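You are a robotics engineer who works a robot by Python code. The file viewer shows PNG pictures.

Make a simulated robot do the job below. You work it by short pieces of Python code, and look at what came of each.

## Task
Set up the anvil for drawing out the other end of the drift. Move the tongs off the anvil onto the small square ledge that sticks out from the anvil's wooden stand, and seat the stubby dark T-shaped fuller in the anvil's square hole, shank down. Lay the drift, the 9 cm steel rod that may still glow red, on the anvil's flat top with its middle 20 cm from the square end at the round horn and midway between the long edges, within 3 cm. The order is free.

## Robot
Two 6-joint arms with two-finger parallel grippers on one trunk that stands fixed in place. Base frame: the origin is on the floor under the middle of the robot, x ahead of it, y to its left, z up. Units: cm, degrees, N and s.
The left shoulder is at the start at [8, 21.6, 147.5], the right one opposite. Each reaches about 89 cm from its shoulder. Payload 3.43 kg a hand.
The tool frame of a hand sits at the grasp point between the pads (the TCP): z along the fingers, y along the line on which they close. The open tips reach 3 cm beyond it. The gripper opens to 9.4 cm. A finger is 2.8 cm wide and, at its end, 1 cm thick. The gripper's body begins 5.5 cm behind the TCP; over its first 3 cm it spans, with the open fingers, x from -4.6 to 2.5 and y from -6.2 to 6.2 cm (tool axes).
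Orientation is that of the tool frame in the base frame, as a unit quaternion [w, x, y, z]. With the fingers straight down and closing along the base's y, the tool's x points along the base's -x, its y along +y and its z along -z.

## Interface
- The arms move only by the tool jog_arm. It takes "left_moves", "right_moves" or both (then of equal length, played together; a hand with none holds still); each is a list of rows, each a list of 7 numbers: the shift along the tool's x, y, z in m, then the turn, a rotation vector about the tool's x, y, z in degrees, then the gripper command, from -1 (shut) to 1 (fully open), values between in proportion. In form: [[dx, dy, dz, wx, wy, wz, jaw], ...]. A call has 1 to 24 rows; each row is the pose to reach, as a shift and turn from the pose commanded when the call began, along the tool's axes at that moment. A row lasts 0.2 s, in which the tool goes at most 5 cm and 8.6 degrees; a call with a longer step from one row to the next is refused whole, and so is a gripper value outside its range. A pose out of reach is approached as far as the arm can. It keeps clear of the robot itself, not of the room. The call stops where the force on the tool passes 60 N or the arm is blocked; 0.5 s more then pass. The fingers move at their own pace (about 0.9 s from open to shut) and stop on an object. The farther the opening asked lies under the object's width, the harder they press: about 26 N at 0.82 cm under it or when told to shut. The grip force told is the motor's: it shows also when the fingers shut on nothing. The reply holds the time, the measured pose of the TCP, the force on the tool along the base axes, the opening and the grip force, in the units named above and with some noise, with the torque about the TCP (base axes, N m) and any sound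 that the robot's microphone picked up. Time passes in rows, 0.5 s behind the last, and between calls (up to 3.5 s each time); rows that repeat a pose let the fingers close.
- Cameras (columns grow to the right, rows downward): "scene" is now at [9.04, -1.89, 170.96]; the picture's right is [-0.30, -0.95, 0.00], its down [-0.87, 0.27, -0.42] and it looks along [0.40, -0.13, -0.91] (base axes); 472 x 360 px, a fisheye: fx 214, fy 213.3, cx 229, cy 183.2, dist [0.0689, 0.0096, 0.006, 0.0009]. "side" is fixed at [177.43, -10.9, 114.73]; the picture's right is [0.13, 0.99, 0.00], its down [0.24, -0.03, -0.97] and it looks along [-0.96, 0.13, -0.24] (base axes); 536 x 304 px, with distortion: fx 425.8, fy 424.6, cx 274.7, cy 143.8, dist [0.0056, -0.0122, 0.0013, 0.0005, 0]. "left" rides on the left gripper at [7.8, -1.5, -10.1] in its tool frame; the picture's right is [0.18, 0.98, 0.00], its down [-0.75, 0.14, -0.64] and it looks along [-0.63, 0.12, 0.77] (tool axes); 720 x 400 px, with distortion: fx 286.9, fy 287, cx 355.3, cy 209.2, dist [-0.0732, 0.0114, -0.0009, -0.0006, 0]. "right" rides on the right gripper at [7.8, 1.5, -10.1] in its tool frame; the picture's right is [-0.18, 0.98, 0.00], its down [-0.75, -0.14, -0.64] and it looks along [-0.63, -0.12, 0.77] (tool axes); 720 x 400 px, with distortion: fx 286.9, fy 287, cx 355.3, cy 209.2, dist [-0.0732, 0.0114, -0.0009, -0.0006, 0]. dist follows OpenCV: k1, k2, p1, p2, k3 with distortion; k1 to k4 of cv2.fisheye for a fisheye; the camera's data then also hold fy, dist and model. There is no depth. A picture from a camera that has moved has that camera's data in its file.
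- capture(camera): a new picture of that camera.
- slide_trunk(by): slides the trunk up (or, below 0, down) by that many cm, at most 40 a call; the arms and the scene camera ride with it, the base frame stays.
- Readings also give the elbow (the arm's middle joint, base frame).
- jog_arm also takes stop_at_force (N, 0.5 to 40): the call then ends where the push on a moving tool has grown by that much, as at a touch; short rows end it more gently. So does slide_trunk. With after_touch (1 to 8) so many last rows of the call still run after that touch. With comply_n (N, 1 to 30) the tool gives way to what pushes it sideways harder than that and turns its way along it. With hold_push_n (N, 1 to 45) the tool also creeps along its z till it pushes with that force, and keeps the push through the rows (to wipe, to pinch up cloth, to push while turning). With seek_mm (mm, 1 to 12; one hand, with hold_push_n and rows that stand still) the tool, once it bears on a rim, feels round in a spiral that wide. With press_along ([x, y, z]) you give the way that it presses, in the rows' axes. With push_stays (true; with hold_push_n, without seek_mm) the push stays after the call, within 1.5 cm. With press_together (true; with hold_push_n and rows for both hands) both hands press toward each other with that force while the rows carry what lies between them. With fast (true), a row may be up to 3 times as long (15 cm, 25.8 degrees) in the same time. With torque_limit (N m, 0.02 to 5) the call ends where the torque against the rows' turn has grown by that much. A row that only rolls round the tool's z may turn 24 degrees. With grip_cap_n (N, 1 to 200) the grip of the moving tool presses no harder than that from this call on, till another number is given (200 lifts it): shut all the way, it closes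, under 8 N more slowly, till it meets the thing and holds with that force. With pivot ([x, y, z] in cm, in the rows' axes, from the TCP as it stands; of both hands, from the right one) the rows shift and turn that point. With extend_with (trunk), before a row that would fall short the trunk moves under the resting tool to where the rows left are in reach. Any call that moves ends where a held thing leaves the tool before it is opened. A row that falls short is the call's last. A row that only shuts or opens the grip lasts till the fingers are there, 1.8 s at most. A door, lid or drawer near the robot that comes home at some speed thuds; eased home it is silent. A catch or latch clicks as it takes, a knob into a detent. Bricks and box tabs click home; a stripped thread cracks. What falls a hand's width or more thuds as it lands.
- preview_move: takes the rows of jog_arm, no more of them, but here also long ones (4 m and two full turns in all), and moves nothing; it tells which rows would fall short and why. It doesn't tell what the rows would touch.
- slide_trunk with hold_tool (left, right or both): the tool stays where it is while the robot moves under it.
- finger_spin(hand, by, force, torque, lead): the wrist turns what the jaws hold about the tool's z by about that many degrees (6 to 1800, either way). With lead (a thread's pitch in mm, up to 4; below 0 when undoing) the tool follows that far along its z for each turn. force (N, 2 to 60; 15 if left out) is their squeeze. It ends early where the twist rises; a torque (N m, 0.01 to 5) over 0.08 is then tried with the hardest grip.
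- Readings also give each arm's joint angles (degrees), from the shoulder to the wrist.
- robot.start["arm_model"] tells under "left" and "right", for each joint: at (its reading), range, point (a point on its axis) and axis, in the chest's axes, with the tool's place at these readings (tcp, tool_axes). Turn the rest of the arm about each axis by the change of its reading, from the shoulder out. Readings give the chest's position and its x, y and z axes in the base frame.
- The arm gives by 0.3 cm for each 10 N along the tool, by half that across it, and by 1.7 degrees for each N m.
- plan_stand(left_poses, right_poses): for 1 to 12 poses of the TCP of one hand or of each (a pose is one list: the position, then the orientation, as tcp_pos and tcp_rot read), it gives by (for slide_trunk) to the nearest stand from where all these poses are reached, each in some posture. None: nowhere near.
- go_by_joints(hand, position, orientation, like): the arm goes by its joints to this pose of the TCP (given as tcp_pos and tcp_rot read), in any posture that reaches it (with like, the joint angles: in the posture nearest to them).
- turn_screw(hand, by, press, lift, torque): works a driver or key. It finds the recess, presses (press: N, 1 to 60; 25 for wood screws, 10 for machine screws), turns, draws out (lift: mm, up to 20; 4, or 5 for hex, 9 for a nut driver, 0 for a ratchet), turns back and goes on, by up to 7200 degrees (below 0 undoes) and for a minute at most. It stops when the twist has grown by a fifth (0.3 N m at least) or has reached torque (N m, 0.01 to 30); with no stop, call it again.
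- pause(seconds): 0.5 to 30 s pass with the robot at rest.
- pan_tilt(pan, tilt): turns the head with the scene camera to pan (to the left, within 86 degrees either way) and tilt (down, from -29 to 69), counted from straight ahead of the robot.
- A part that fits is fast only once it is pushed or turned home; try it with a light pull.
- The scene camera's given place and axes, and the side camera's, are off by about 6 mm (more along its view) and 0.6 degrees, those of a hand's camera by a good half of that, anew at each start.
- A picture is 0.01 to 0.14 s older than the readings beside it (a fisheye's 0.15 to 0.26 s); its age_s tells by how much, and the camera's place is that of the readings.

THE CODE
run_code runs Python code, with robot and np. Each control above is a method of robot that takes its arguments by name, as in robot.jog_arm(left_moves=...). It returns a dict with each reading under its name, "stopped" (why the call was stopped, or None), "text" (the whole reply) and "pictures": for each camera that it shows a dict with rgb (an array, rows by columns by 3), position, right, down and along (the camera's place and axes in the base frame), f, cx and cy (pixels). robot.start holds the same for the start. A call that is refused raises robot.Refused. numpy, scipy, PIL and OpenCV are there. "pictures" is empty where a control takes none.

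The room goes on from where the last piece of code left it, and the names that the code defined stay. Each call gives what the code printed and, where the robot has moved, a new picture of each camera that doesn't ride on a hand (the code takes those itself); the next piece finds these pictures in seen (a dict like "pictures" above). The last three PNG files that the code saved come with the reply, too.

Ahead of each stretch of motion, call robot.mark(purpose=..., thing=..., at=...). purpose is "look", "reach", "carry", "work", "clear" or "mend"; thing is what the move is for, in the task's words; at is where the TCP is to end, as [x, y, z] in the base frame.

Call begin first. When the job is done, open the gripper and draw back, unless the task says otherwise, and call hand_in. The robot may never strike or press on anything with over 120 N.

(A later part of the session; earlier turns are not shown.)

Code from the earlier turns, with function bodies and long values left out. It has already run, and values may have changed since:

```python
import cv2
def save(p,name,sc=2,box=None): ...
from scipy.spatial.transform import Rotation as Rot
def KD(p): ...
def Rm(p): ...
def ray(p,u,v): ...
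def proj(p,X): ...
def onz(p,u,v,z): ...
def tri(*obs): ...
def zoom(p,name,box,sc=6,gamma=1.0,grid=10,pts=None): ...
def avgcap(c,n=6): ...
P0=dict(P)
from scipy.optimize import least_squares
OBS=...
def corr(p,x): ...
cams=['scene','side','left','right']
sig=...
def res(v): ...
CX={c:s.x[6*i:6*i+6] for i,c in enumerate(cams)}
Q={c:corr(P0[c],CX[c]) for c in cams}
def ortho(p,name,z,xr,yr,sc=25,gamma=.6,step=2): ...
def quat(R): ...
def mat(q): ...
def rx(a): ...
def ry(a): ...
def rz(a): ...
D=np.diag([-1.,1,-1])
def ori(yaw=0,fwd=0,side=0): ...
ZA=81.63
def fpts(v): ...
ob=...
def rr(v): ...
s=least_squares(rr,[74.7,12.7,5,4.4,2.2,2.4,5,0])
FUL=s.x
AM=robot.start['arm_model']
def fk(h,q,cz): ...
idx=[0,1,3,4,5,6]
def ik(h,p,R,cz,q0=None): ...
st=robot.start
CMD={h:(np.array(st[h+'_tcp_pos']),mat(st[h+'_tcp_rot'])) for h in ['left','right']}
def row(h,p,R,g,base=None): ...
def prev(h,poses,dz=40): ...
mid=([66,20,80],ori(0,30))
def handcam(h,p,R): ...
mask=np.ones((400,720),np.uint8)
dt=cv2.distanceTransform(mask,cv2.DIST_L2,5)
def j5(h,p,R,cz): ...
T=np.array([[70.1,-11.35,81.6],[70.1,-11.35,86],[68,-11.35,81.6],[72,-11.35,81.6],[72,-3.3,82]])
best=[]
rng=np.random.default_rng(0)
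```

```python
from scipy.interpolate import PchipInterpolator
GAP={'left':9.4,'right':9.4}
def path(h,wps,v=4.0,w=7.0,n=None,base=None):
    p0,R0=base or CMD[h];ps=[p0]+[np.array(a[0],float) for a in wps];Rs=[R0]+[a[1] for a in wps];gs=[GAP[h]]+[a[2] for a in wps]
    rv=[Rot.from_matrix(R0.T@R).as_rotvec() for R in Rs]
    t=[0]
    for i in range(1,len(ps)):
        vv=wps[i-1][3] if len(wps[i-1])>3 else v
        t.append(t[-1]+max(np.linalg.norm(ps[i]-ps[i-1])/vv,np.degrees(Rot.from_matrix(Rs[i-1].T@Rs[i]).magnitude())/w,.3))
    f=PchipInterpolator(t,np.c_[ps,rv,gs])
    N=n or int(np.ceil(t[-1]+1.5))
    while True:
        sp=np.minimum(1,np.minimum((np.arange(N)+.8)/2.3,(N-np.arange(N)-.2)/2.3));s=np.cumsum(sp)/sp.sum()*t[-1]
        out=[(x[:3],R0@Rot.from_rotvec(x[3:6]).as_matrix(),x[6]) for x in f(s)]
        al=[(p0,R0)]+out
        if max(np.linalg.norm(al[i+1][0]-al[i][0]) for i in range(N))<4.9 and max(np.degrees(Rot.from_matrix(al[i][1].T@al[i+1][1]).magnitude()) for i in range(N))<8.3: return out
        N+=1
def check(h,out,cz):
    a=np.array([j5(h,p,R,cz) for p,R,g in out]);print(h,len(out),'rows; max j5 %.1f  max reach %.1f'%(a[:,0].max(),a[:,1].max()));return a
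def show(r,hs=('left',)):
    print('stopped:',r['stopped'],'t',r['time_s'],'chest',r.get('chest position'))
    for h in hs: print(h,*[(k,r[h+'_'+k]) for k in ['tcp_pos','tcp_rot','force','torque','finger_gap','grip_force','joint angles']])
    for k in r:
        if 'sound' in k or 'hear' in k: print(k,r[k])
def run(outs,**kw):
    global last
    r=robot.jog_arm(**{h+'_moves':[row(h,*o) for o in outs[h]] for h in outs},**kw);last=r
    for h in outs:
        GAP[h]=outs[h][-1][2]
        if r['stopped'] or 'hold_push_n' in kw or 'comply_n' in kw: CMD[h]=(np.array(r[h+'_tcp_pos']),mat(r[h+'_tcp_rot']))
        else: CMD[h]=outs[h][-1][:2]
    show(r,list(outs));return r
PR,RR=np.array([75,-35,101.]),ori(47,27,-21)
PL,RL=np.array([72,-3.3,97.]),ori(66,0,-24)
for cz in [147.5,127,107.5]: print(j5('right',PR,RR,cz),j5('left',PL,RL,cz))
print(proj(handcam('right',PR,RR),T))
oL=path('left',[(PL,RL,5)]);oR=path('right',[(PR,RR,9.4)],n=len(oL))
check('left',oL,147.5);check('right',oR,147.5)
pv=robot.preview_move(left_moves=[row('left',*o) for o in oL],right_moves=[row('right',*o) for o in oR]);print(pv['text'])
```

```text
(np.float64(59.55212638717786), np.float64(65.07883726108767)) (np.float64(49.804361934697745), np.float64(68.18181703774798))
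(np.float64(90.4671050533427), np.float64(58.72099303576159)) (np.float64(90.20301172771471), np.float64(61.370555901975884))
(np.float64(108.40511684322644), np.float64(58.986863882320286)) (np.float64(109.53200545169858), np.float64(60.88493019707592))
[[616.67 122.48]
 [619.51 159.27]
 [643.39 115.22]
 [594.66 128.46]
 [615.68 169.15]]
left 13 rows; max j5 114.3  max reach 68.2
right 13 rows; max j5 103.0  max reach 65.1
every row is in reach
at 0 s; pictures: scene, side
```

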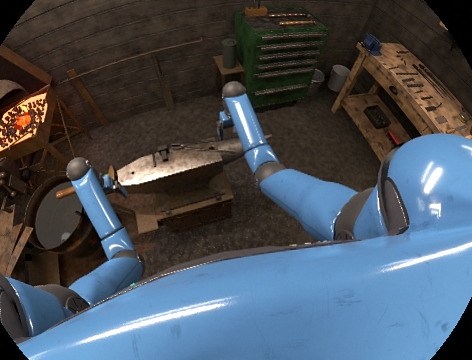

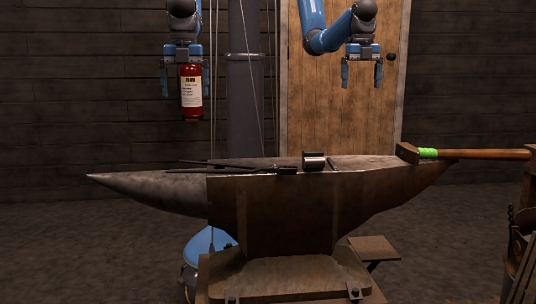

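```python
PL,RL=np.array([71.5,-3,100.]),ori(66,0,-27)
for cz in [147.5,107.5]: print(j5('left',PL,RL,cz))
oL=path('left',[(PL,RL,5)]);oR=path('right',[(PR,RR,9.4)],n=len(oL))
assert len(oL)==len(oR)
robot.mark(purpose='reach',thing='tongs',at=[72.3,-3.4,84.7])
run({'left':oL,'right':oR})
r=robot.slide_trunk(by=-40,hold_tool='both');show(r,('left','right'));print(r['text'])
P1={c:avgcap(c,4) for c in cams}
zoom(P1['left'],'a.png',(0,0,720,400),2,.6,50);zoom(P1['right'],'b.png',(0,0,720,400),2,.6,50);zoom(P1['side'],'c.png',(100,0,360,190),5,.6)
```

```text
(np.float64(60.67784171388905), np.float64(65.6531784448187))
(np.float64(111.31543994765575), np.float64(59.76278557410231))
stopped: None t 3.2 chest [0.06, 0.13, 147.53]
left ('tcp_pos', [71.39, -3.15, 100.09]) ('tcp_rot', [0.128, -0.53, 0.815, -0.197]) ('force', [1.0, 0.6, 0.3]) ('torque', [-0.02, -0.01, 0.0]) ('finger_gap', 5.12) ('grip_force', 0.0) ('joint angles', [-21.1, 42.2, 0.0, 45.8, 1.4, -60.9, 86.7])
right ('tcp_pos', [74.86, -34.8, 101.16]) ('tcp_rot', [0.281, -0.422, 0.859, -0.07]) ('force', [0.1, -0.7, 0.7]) ('torque', [-0.02, -0.02, 0.02]) ('finger_gap', 9.39) ('grip_force', 0.0) ('joint angles', [15.8, 40.3, 0.0, 49.0, 17.5, -60.0, -72.9])
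stopped: None t 9.5 chest [0.06, 0.01, 107.62]
left ('tcp_pos', [71.5, -3.2, 100.12]) ('tcp_rot', [0.128, -0.53, 0.816, -0.194]) ('force', [0.0, 0.7, 0.0]) ('torque', [-0.02, 0.03, 0.02]) ('finger_gap', 5.12) ('grip_force', 0.2) ('joint angles', [-21.0, 67.4, 0.0, 71.0, 1.4, -111.4, 87.8])
right ('tcp_pos', [74.89, -35.01, 101.07]) ('tcp_rot', [0.281, -0.422, 0.859, -0.069]) ('force', [-0.3, 0.7, 0.4]) ('torque', [0.01, 0.03, 0.02]) ('finger_gap', 9.39) ('grip_force', 0.0) ('joint angles', [15.8, 66.1, 0.0, 73.6, 16.0, -108.6, -58.7])
time_s: 9.5
left_tcp_pos: [71.5, -3.2, 100.12]
left_tcp_rot: [0.128, -0.53, 0.816, -0.194]
left_force: [0.0, 0.7, 0.0]
left_torque: [-0.02, 0.03, 0.02]
left_finger_gap: 5.12
left_grip_force: 0.2
left_joint angles: [-21.0, 67.4, 0.0, 71.0, 1.4, -111.4, 87.8]
left_elbow: [40.79, 9.3, 97.24]
right_tcp_pos: [74.89, -35.01, 101.07]
right_tcp_rot: [0.281, -0.422, 0.859, -0.069]
right_force: [-0.3, 0.7, 0.4]
right_torque: [0.01, 0.03, 0.02]
right_finger_gap: 9.39
right_grip_force: 0.0
right_joint angles: [15.8, 66.1, 0.0, 73.6, 16.0, -108.6, -58.7]
right_elbow: [41.24, -31.23, 96.53]
trunk travel left (down, up): [-40.7, 43.3]
chest position: [0.06, 0.01, 107.62]
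chest axes: [[1.0, 0.0, -0.0006], [0.0, 1.0, 0.0001], [0.0006, -0.0001, 1.0]]
head pan, tilt: [-17.6, 65.2]
at 10 s; pictures: scene, side, a.png, b.png, c.png
```

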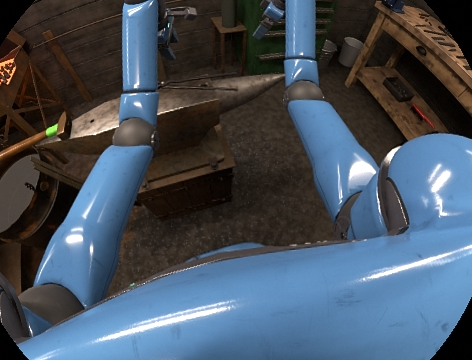

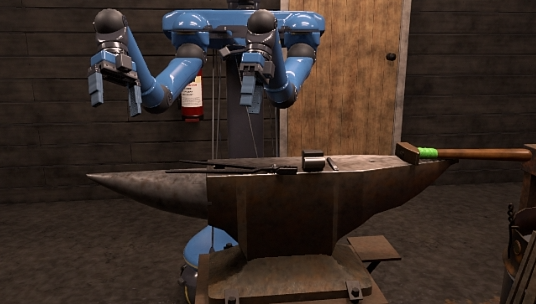

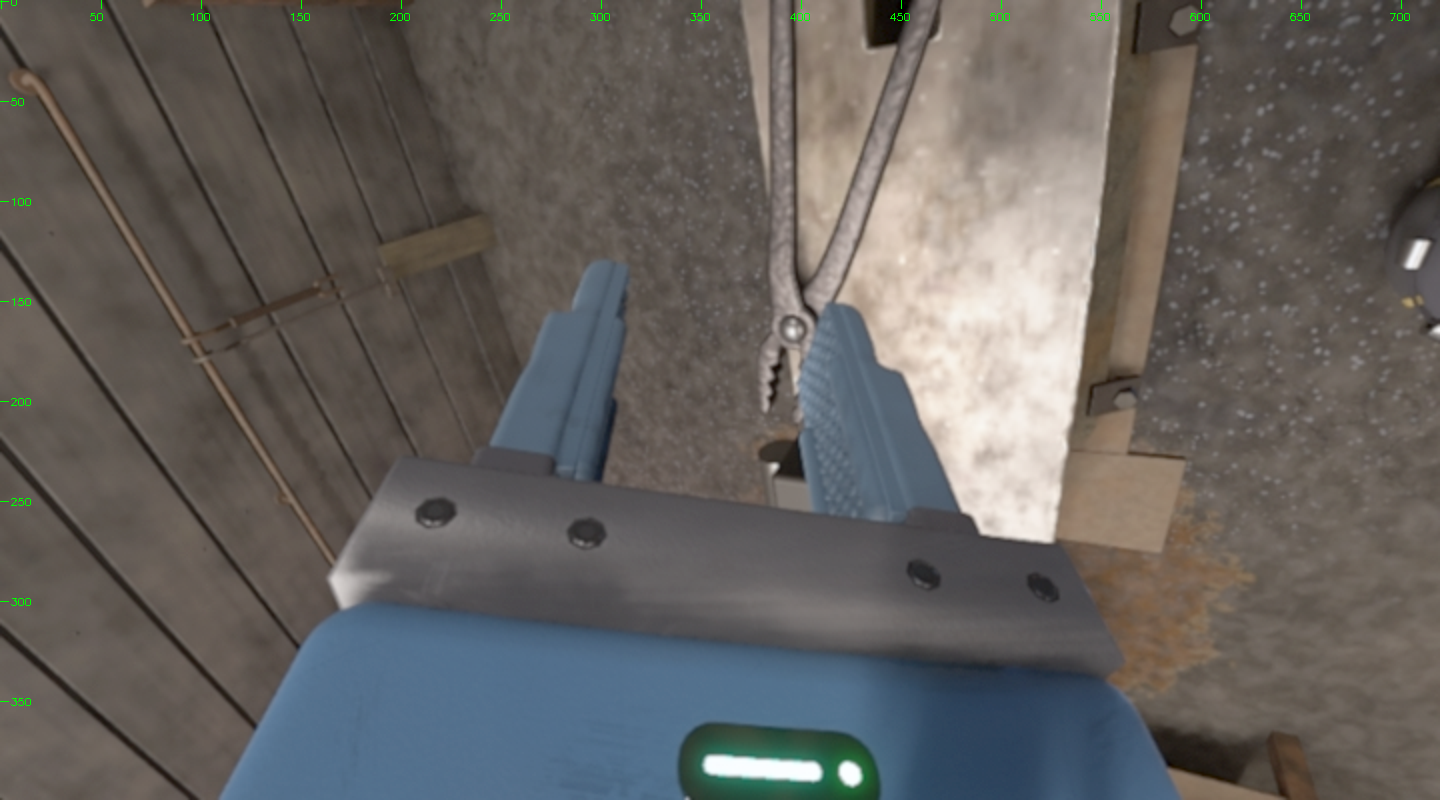

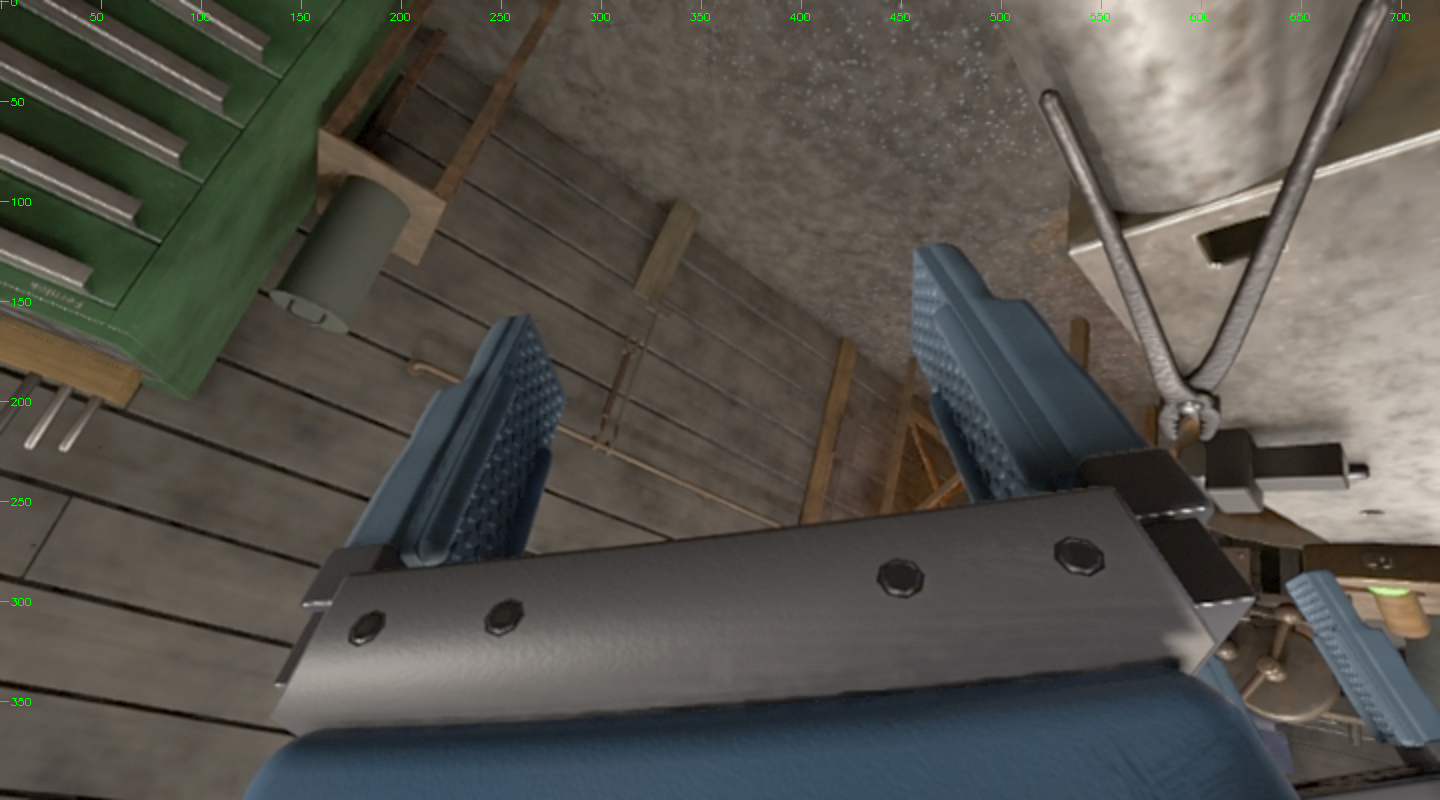

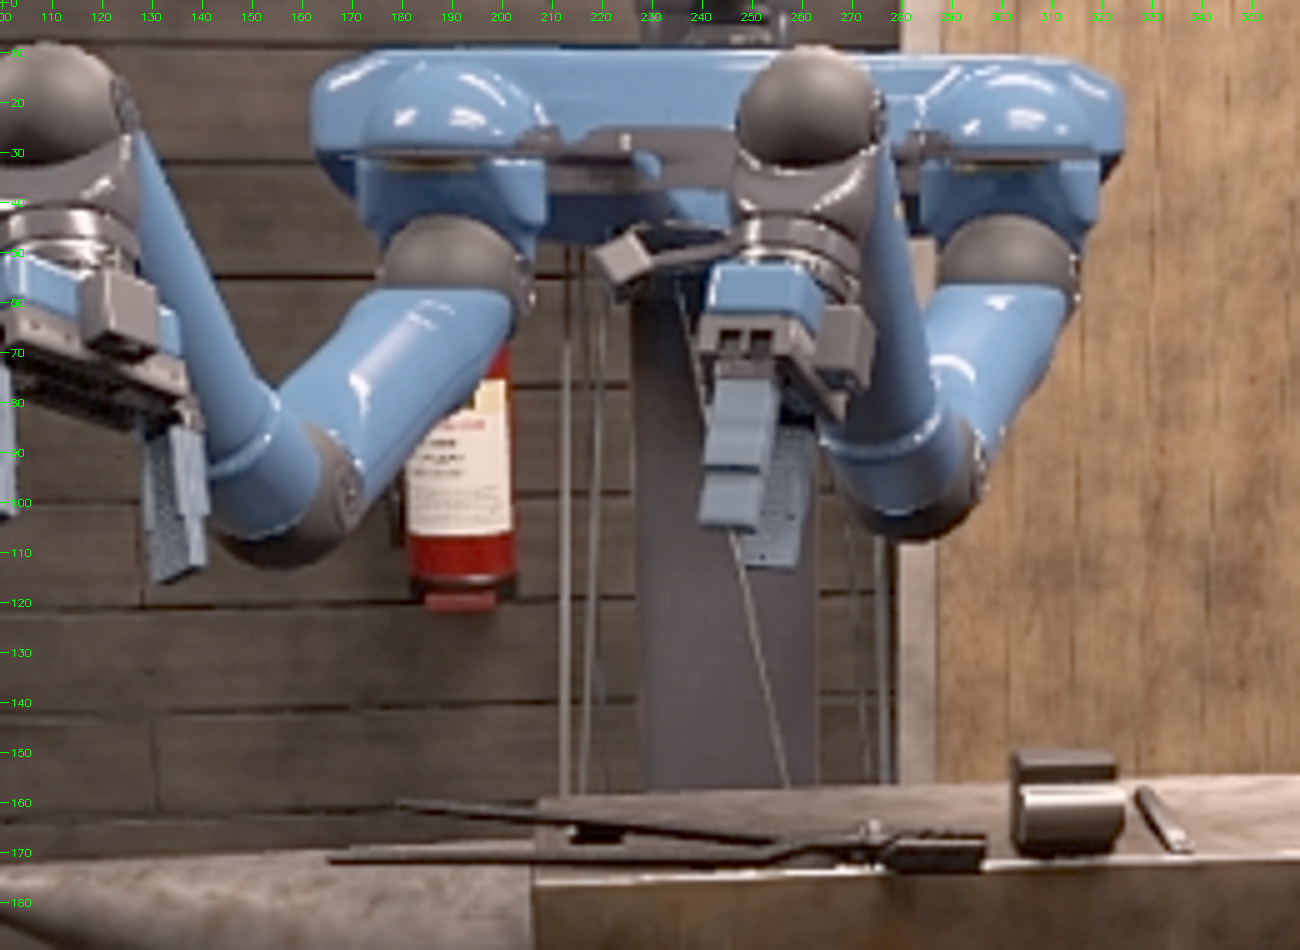

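```python
zoom(P1['left'],'a.png',(280,0,500,220),6,.6);zoom(P1['right'],'b.png',(510,30,720,270),6,.6);zoom(P1['right'],'c.png',(570,190,720,380),7,.6)
```

```text
at 10 s; pictures: a.png, b.png, c.png
```

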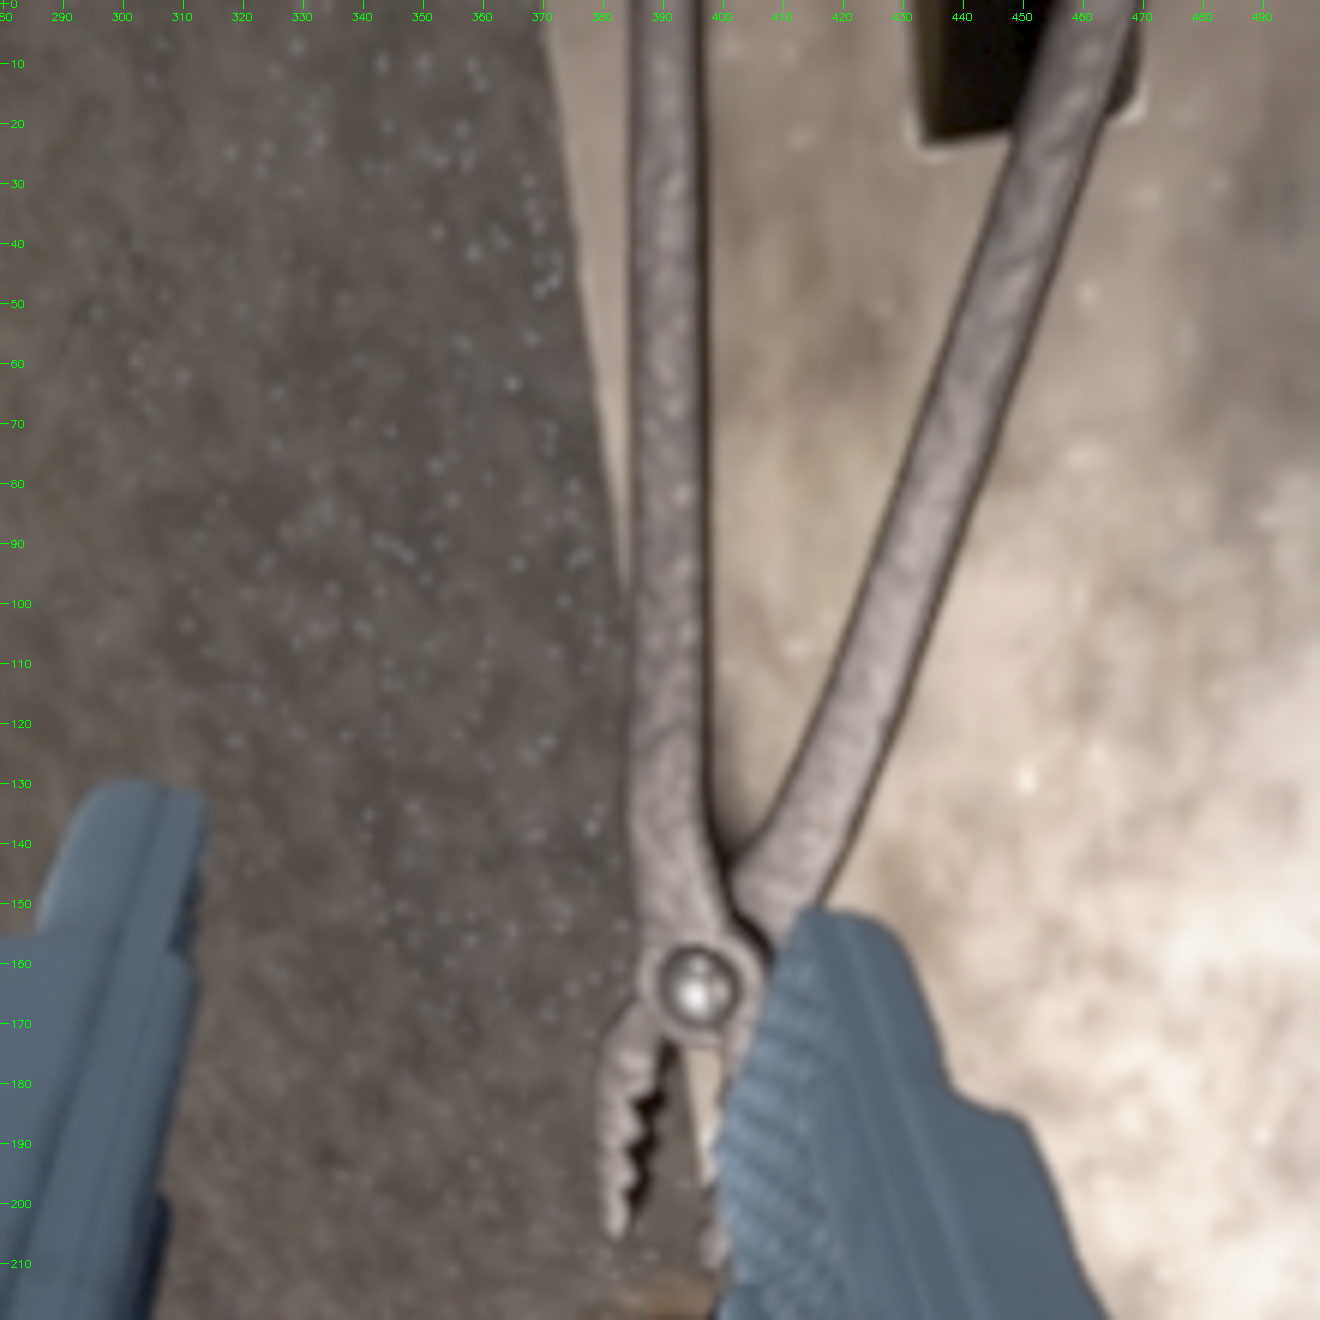

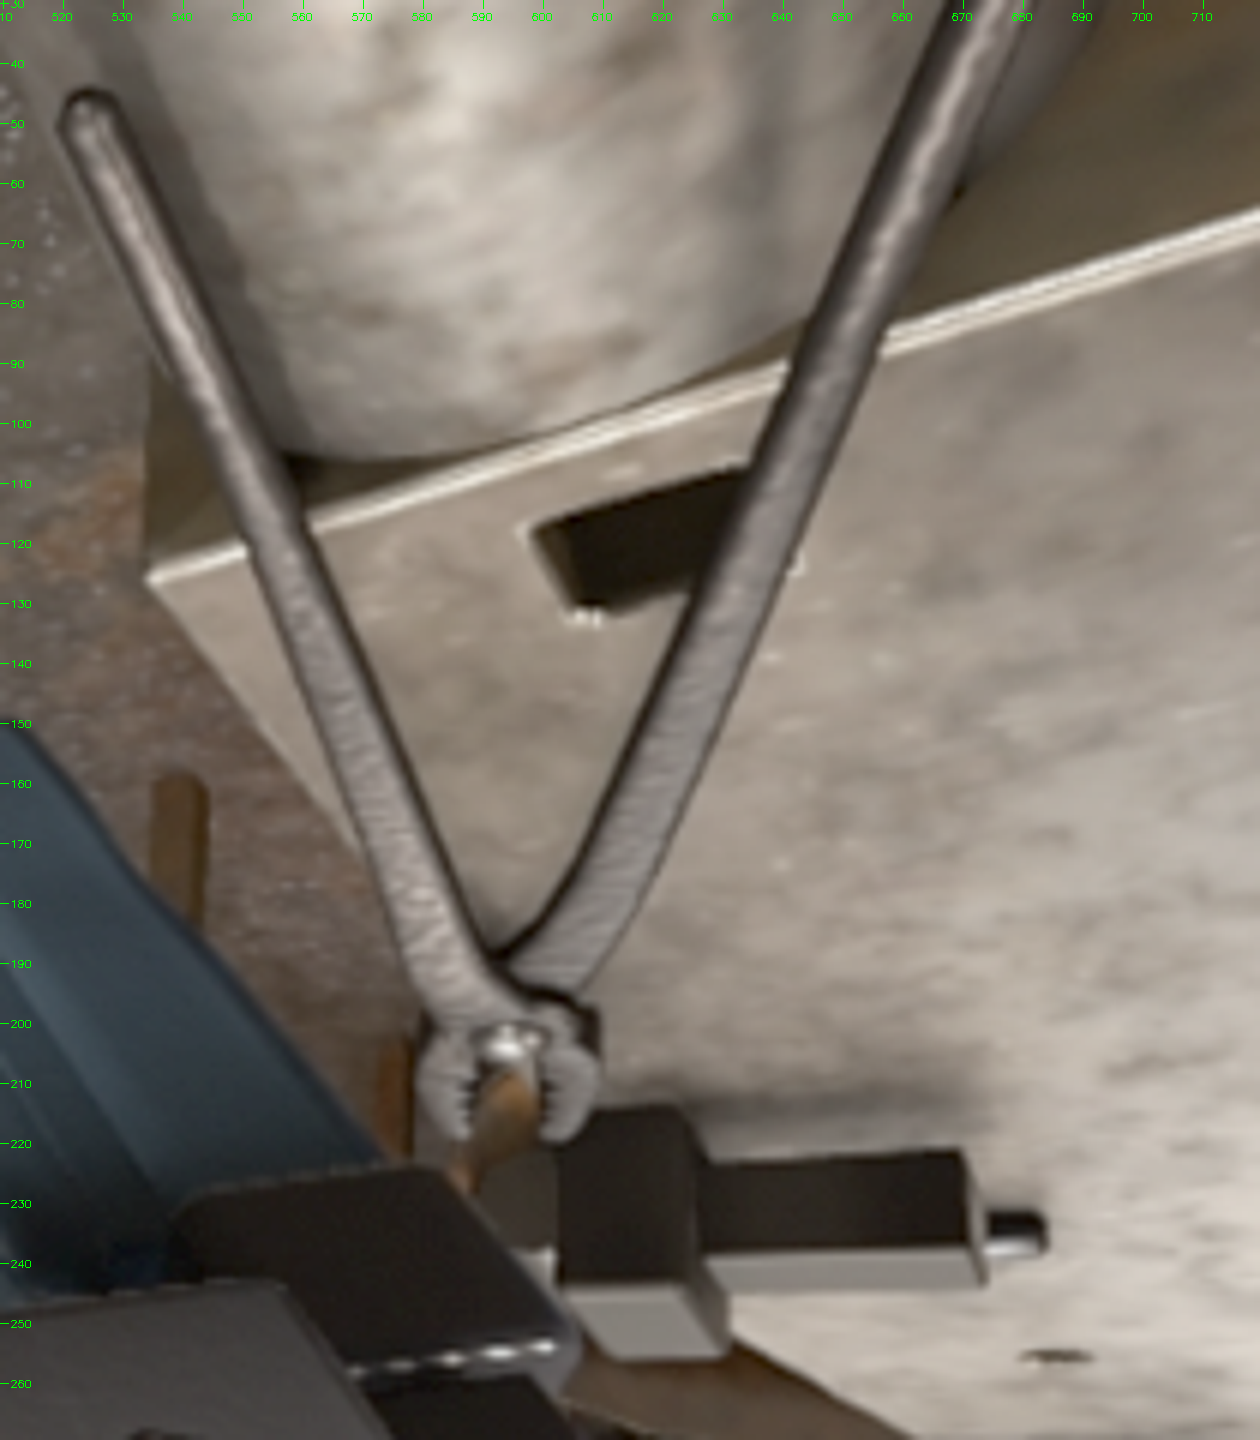

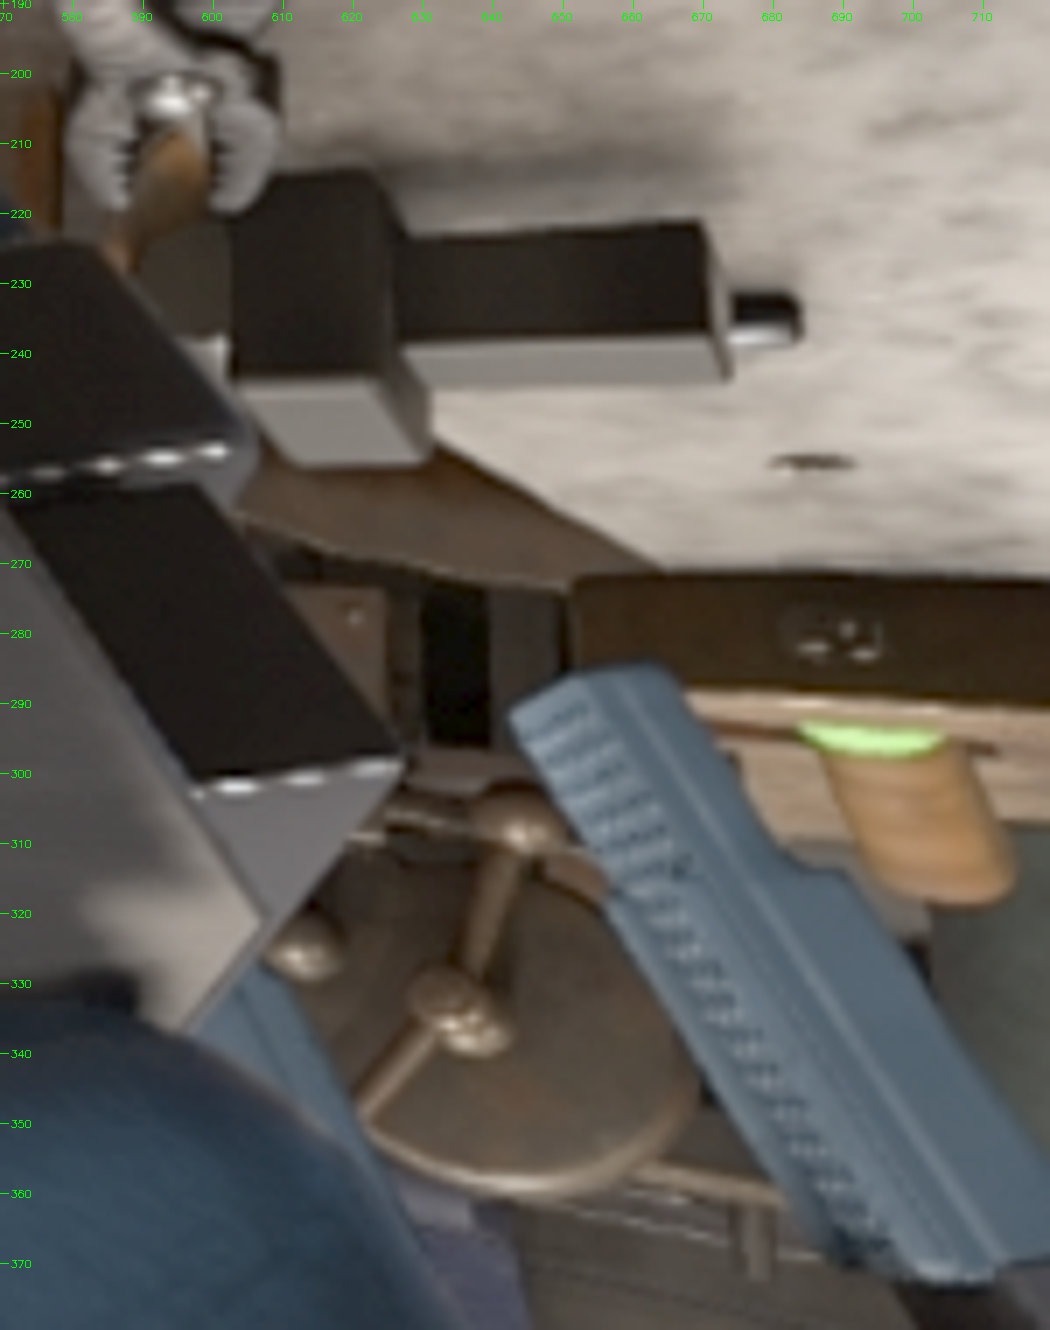

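```python
def CT(h):
    sg=1 if h=='left' else -1
    R=np.array([[.184*sg,.983,0],[-.7543,.1406*sg,-.6413],[-.6303,.1188*sg,.7673]]).T;u,s,vt=np.linalg.svd(R)
    return np.array([7.83,-1.5*sg,-10.1]),u@vt
def toolpose(h,p):
    t,Rc=CT(h);R=Rm(p)@Rc.T;return p['position']-R@t,R
V={c+'0':(c,P0[c]) for c in cams};V.update({c+'1':(c,P1[c]) for c in cams})
O={n:{c+'0':uv for c,uv in OBS[n].items()} for n in OBS}
O['riv'].update(left1=(396,164),right1=(594.5,203))
O['cf'].update(right1=(533.7,126));O['rf'].update(right1=(523.3,47.5));O['prit'].update(right1=(685.5,255.5));O['hc'].update(right1=(597,118))
O['hd']=dict(left1=(432.5,24.3),right1=(606,132.7))
O['he']=dict(left1=(469.5,18.5),right0=(457.7,116.7),right1=(643,124.5))
O['b1'].update(left1=(562.7,198.5));O['b2'].update(left1=(591.5,10));O['l1'].update(left1=(592.5,228.5));O['l2'].update(left1=(580.5,275.5))
O['f0']=dict(right0=(650.5,158.3),right1=(623,243));O['f1']=dict(right0=(694.5,151.7),right1=(631,255.7))
O['f2']=dict(right0=(640,177),right1=(602.5,243.5),side0=(303.3,152.8));O['f3']=dict(right0=(683,171.3),right1=(611.5,256),side0=(322.9,152.3))
O['f4']=dict(right0=(619.5,138.5),right1=(623,213.5))
O['s0']=dict(right0=(674.5,107),right1=(670.5,237));O['s1']=dict(right0=(700.5,103.3),right1=(674,244));O['s2']=dict(right0=(655.5,98.5),right1=(670,221))
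O['s3']=dict(right0=(653,150),right1=(626.7,238.5))
# finger points: view, hand, hand's view, sx, sy, gap, uv
FO=[('left1','left','left1',1,-1,5.12,(313.5,131.5)),('left1','left','left1',1,1,5.12,(413,150.5)),('left1','left','left1',-1,1,5.12,(399,190)),
('left0','left','left0',1,-1,9.41,(271.5,124)),('left0','left','left0',1,1,9.41,(451,157.5)),('left0','left','left0',-1,1,9.41,(432.5,197)),
('right0','right','right0',1,1,9.39,(457.5,123.5)),('right0','right','right0',1,-1,9.39,(263.5,157)),('right0','right','right0',-1,-1,9.39,(282.5,199)),
('right1','left','left1',1,1,5.12,(651.5,285.5)),('right1','left','left1',-1,1,5.12,(642,291.5)),
('side1','left','left1',1,1,5.12,(248.5,113)),('side1','left','left1',-1,1,5.12,(259,113)),
('side1','right','right1',1,1,9.39,(130.5,116.3)),]
def BA():
    global CX,XP,VC,FW
    names=list(O);vs=list(V);nv=len(vs)
    X0=np.array([tri(*[(V[c][1],*uv) for c,uv in O[n].items()])[0] for n in names])
    def views(v): return {k:corr(V[k][1],v[6*cams.index(V[k][0]):][:6]+(v[27+6*i:33+6*i] if V[k][0]!='side' else 0)) for i,k in enumerate(vs)}
    def res(v):
        X=v[27+6*nv:].reshape(-1,3);r=[v[:24]/np.concatenate([sig[c] for c in cams]),(v[24:27]-[1.35,3,0])/[.15,.1,.05],v[27:27+6*nv]/np.tile([.04,.04,.04,.07,.07,.07],nv)]
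        q=views(v)
        for k in vs:
            js=[j for j,n in enumerate(names) if k in O[n]]
            if js: r.append(((proj(q[k],X[js])-np.array([O[names[j]][k] for j in js]))/(.5 if V[k][0] in('side','scene') else .9)).ravel())
        for k,h,hv,sx,sy,g,uv in FO:
            p,R=toolpose(h,V[hv][1]);qq=corr(V[k][1],v[6*cams.index(h):][:6]) if k==hv else q[k]
            r.append((proj(qq,p+R@[sx*v[24],sy*(g/2+v[26]),v[25]])[0]-uv)/1.)
        r.append(np.array([X[names.index(n),2]-X[names.index('hc'),2] for n in ['hd','he','prit','f4']])/.06)
        return np.concatenate(r)
    s=least_squares(res,np.r_[np.zeros(24),1.35,3,0,np.zeros(6*nv),X0.ravel()],loss='soft_l1',max_nfev=40)
    CX={c:s.x[6*i:6*i+6] for i,c in enumerate(cams)};XP=dict(zip(names,s.x[27+6*nv:].reshape(-1,3)));VC=views(s.x);FW=s.x[24:27]
    print(CX,FW,np.sqrt(np.mean(s.fun**2)),np.abs(s.fun).max())
    sd=np.sqrt(np.diag(np.linalg.inv(s.jac.T@s.jac)))[27+6*nv:].reshape(-1,3)
    for n,e in zip(names,sd): print(n,XP[n],e)
BA()
ZA=XP['hc'][2]
ortho(VC['left1'],'a.png',ZA+.5,(62,82),(-14,14),45,step=1)
ortho(VC['right1'],'b.png',ZA+.5,(62,82),(-26,14),35,step=1)
```

```text
{'scene': array([-0.06, -0.18, -0.5 ,  0.39, -0.11, -0.17]), 'side': array([-0.07, -0.24, -0.62, -0.2 ,  0.04, -0.07]), 'left': array([-0.16,  0.27, -0.66,  0.07, -0.03, -0.41]), 'right': array([-0.27, -0.01,  0.45, -0.12, -0.29, -0.01])} [1.38 2.98 0.1 ] 0.50348430771523 2.0850094197156346
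cn [ 62.47 -14.84  81.78] [0.12 0.09 0.19]
cf [ 77.39 -14.84  81.81] [0.11 0.09 0.14]
horn [ 70.15 -45.06  80.99] [0.16 0.16 0.19]
rn [ 64.38 -22.41  82.31] [0.13 0.1  0.19]
rf [ 73.79 -24.95  82.27] [0.11 0.1  0.15]
riv [76.17  2.07 83.57] [0.1  0.09 0.14]
prit [69.55 30.01 81.86] [0.13 0.14 0.13]
l1 [48.61 30.66 48.15] [0.17 0.17 0.3 ]
l2 [48.56 43.63 48.34] [0.18 0.2  0.32]
l3 [63.71 43.62 48.1 ] [0.24 0.22 0.31]
st [ 54.17 -18.87  48.35] [0.22 0.17 0.27]
b1 [55.74 22.06 51.69] [0.18 0.18 0.41]
b2 [55.75 -9.42 52.1 ] [0.17 0.15 0.27]
hc [ 71.87 -13.15  81.85] [0.1  0.1  0.12]
hd [ 71.9  -10.24  81.83] [0.09 0.1  0.13]
he [ 68.87 -10.15  81.83] [0.08 0.09 0.13]
f0 [74.72  9.8  86.65] [0.15 0.27 0.23]
f1 [74.54 14.3  86.97] [0.16 0.32 0.25]
f2 [77.06  9.45 86.82] [0.12 0.15 0.14]
f3 [77.08 14.42 86.9 ] [0.12 0.15 0.16]
f4 [74.66  9.7  81.87] [0.18 0.18 0.14]
s0 [69.62 10.93 85.51] [0.11 0.26 0.22]
s1 [69.55 13.38 85.65] [0.12 0.28 0.23]
s2 [69.5  10.71 83.26] [0.11 0.26 0.24]
s3 [74.43 10.77 85.61] [0.15 0.28 0.24]
at 10 s; pictures: a.png, b.png
```

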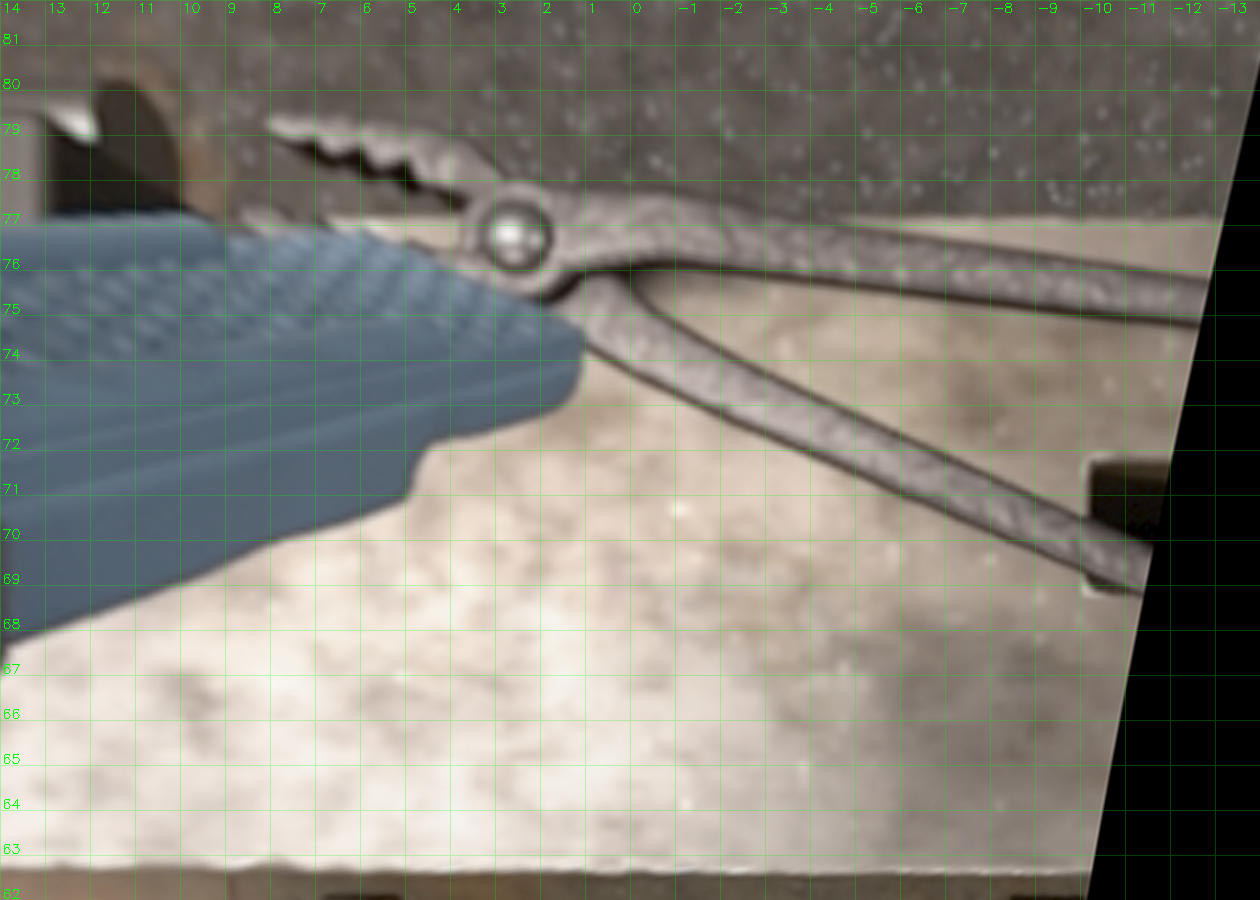

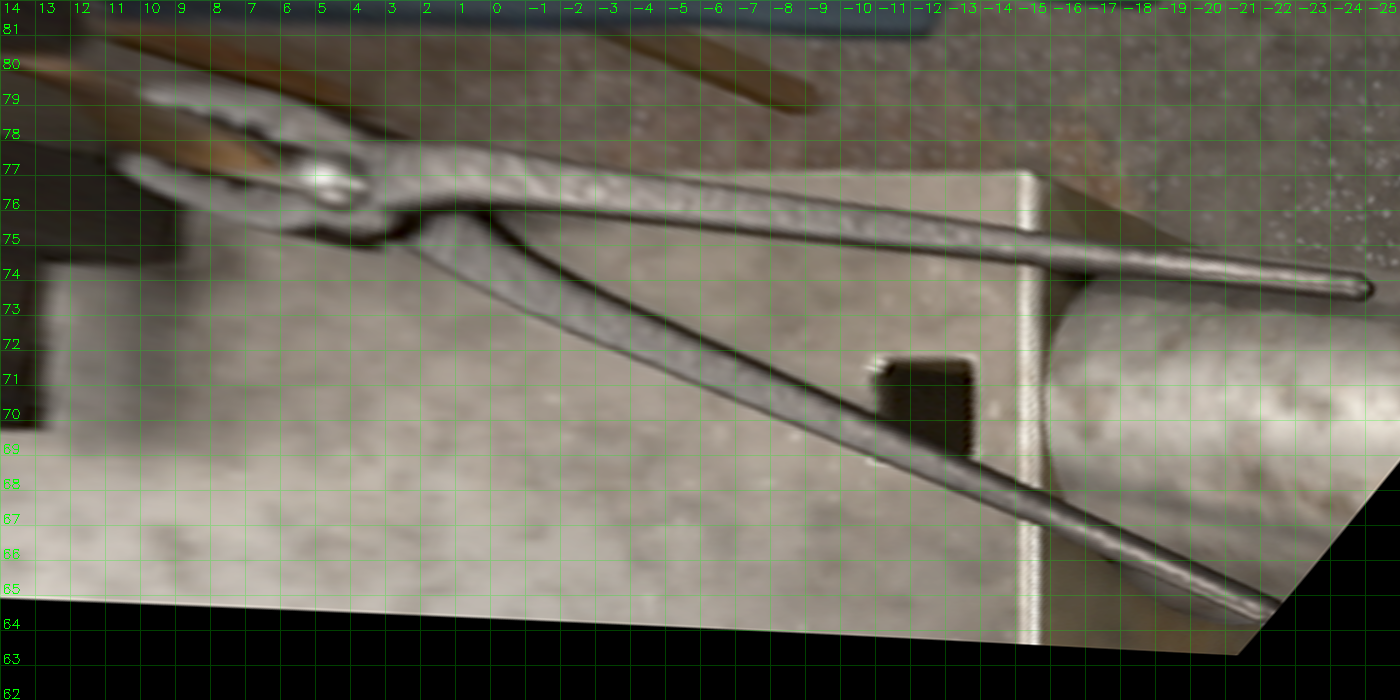

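```python
CZ=107.6
CMD['left']=(np.array(r['left_tcp_pos']),mat(r['left_tcp_rot']))
RG=ori(65.4,0,-6);G0=np.array([72.65,-3.9,ZA+.45]);PG=G0-2.75*RG[:,2];print(PG)
o=path('left',[(PG-6*RG[:,2],ori(65.4,0,-12),2.6),(PG-1.4*RG[:,2],RG,2.3,2.5)],v=3,w=5);check('left',o,CZ)
r=run({'left':o})
def look(n=4):
    global PP,QQ
    PP={c:avgcap(c,n) for c in cams};QQ={c:corr(PP[c],CX[c]) for c in cams}
def tips(r,h='left'):
    p,R=np.array(r[h+'_tcp_pos']),mat(r[h+'_tcp_rot']);g=r[h+'_finger_gap']
    return np.array([p+R@[sx*1.38,sy*(g/2+.1),2.98] for sx in(1,-1) for sy in (1,-1)])
look();P2=PP
print(toolpose('left',PP['left']),CMD['left'])
zoom(PP['left'],'a.png',(220,0,520,260),4,.6,20,proj(QQ['left'],np.r_[tips(r),[G0]]));zoom(PP['right'],'b.png',(540,90,700,270),7,.6,10,proj(QQ['right'],np.r_[tips(r),[G0]]));zoom(PP['side'],'c.png',(190,100,350,190),8,.6,10,proj(QQ['side'],tips(r)))
```

```text
[72.39 -3.78 85.03]
left 7 rows; max j5 111.4  max reach 66.9
stopped: None t 11.4 chest [0.04, 0.02, 107.63]
left ('tcp_pos', [72.09, -3.73, 86.23]) ('tcp_rot', [0.027, -0.538, 0.841, -0.044]) ('force', [0.2, 0.5, 0.2]) ('torque', [-0.06, -0.03, -0.03]) ('finger_gap', 2.4) ('grip_force', 0.0) ('joint angles', [-21.4, 71.5, 0.0, 38.0, 0.6, -103.4, 86.8])
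(array([72.12, -3.6 , 86.31]), array([[-0.42, -0.9 ,  0.09],
       [-0.91,  0.42, -0.05],
       [ 0.  , -0.1 , -0.99]])) (array([72.26, -3.72, 86.42]), array([[-0.42, -0.9 ,  0.1 ],
       [-0.91,  0.41, -0.04],
       [ 0.  , -0.1 , -0.99]]))
at 11 s; pictures: scene, side, a.png, b.png, c.png
```

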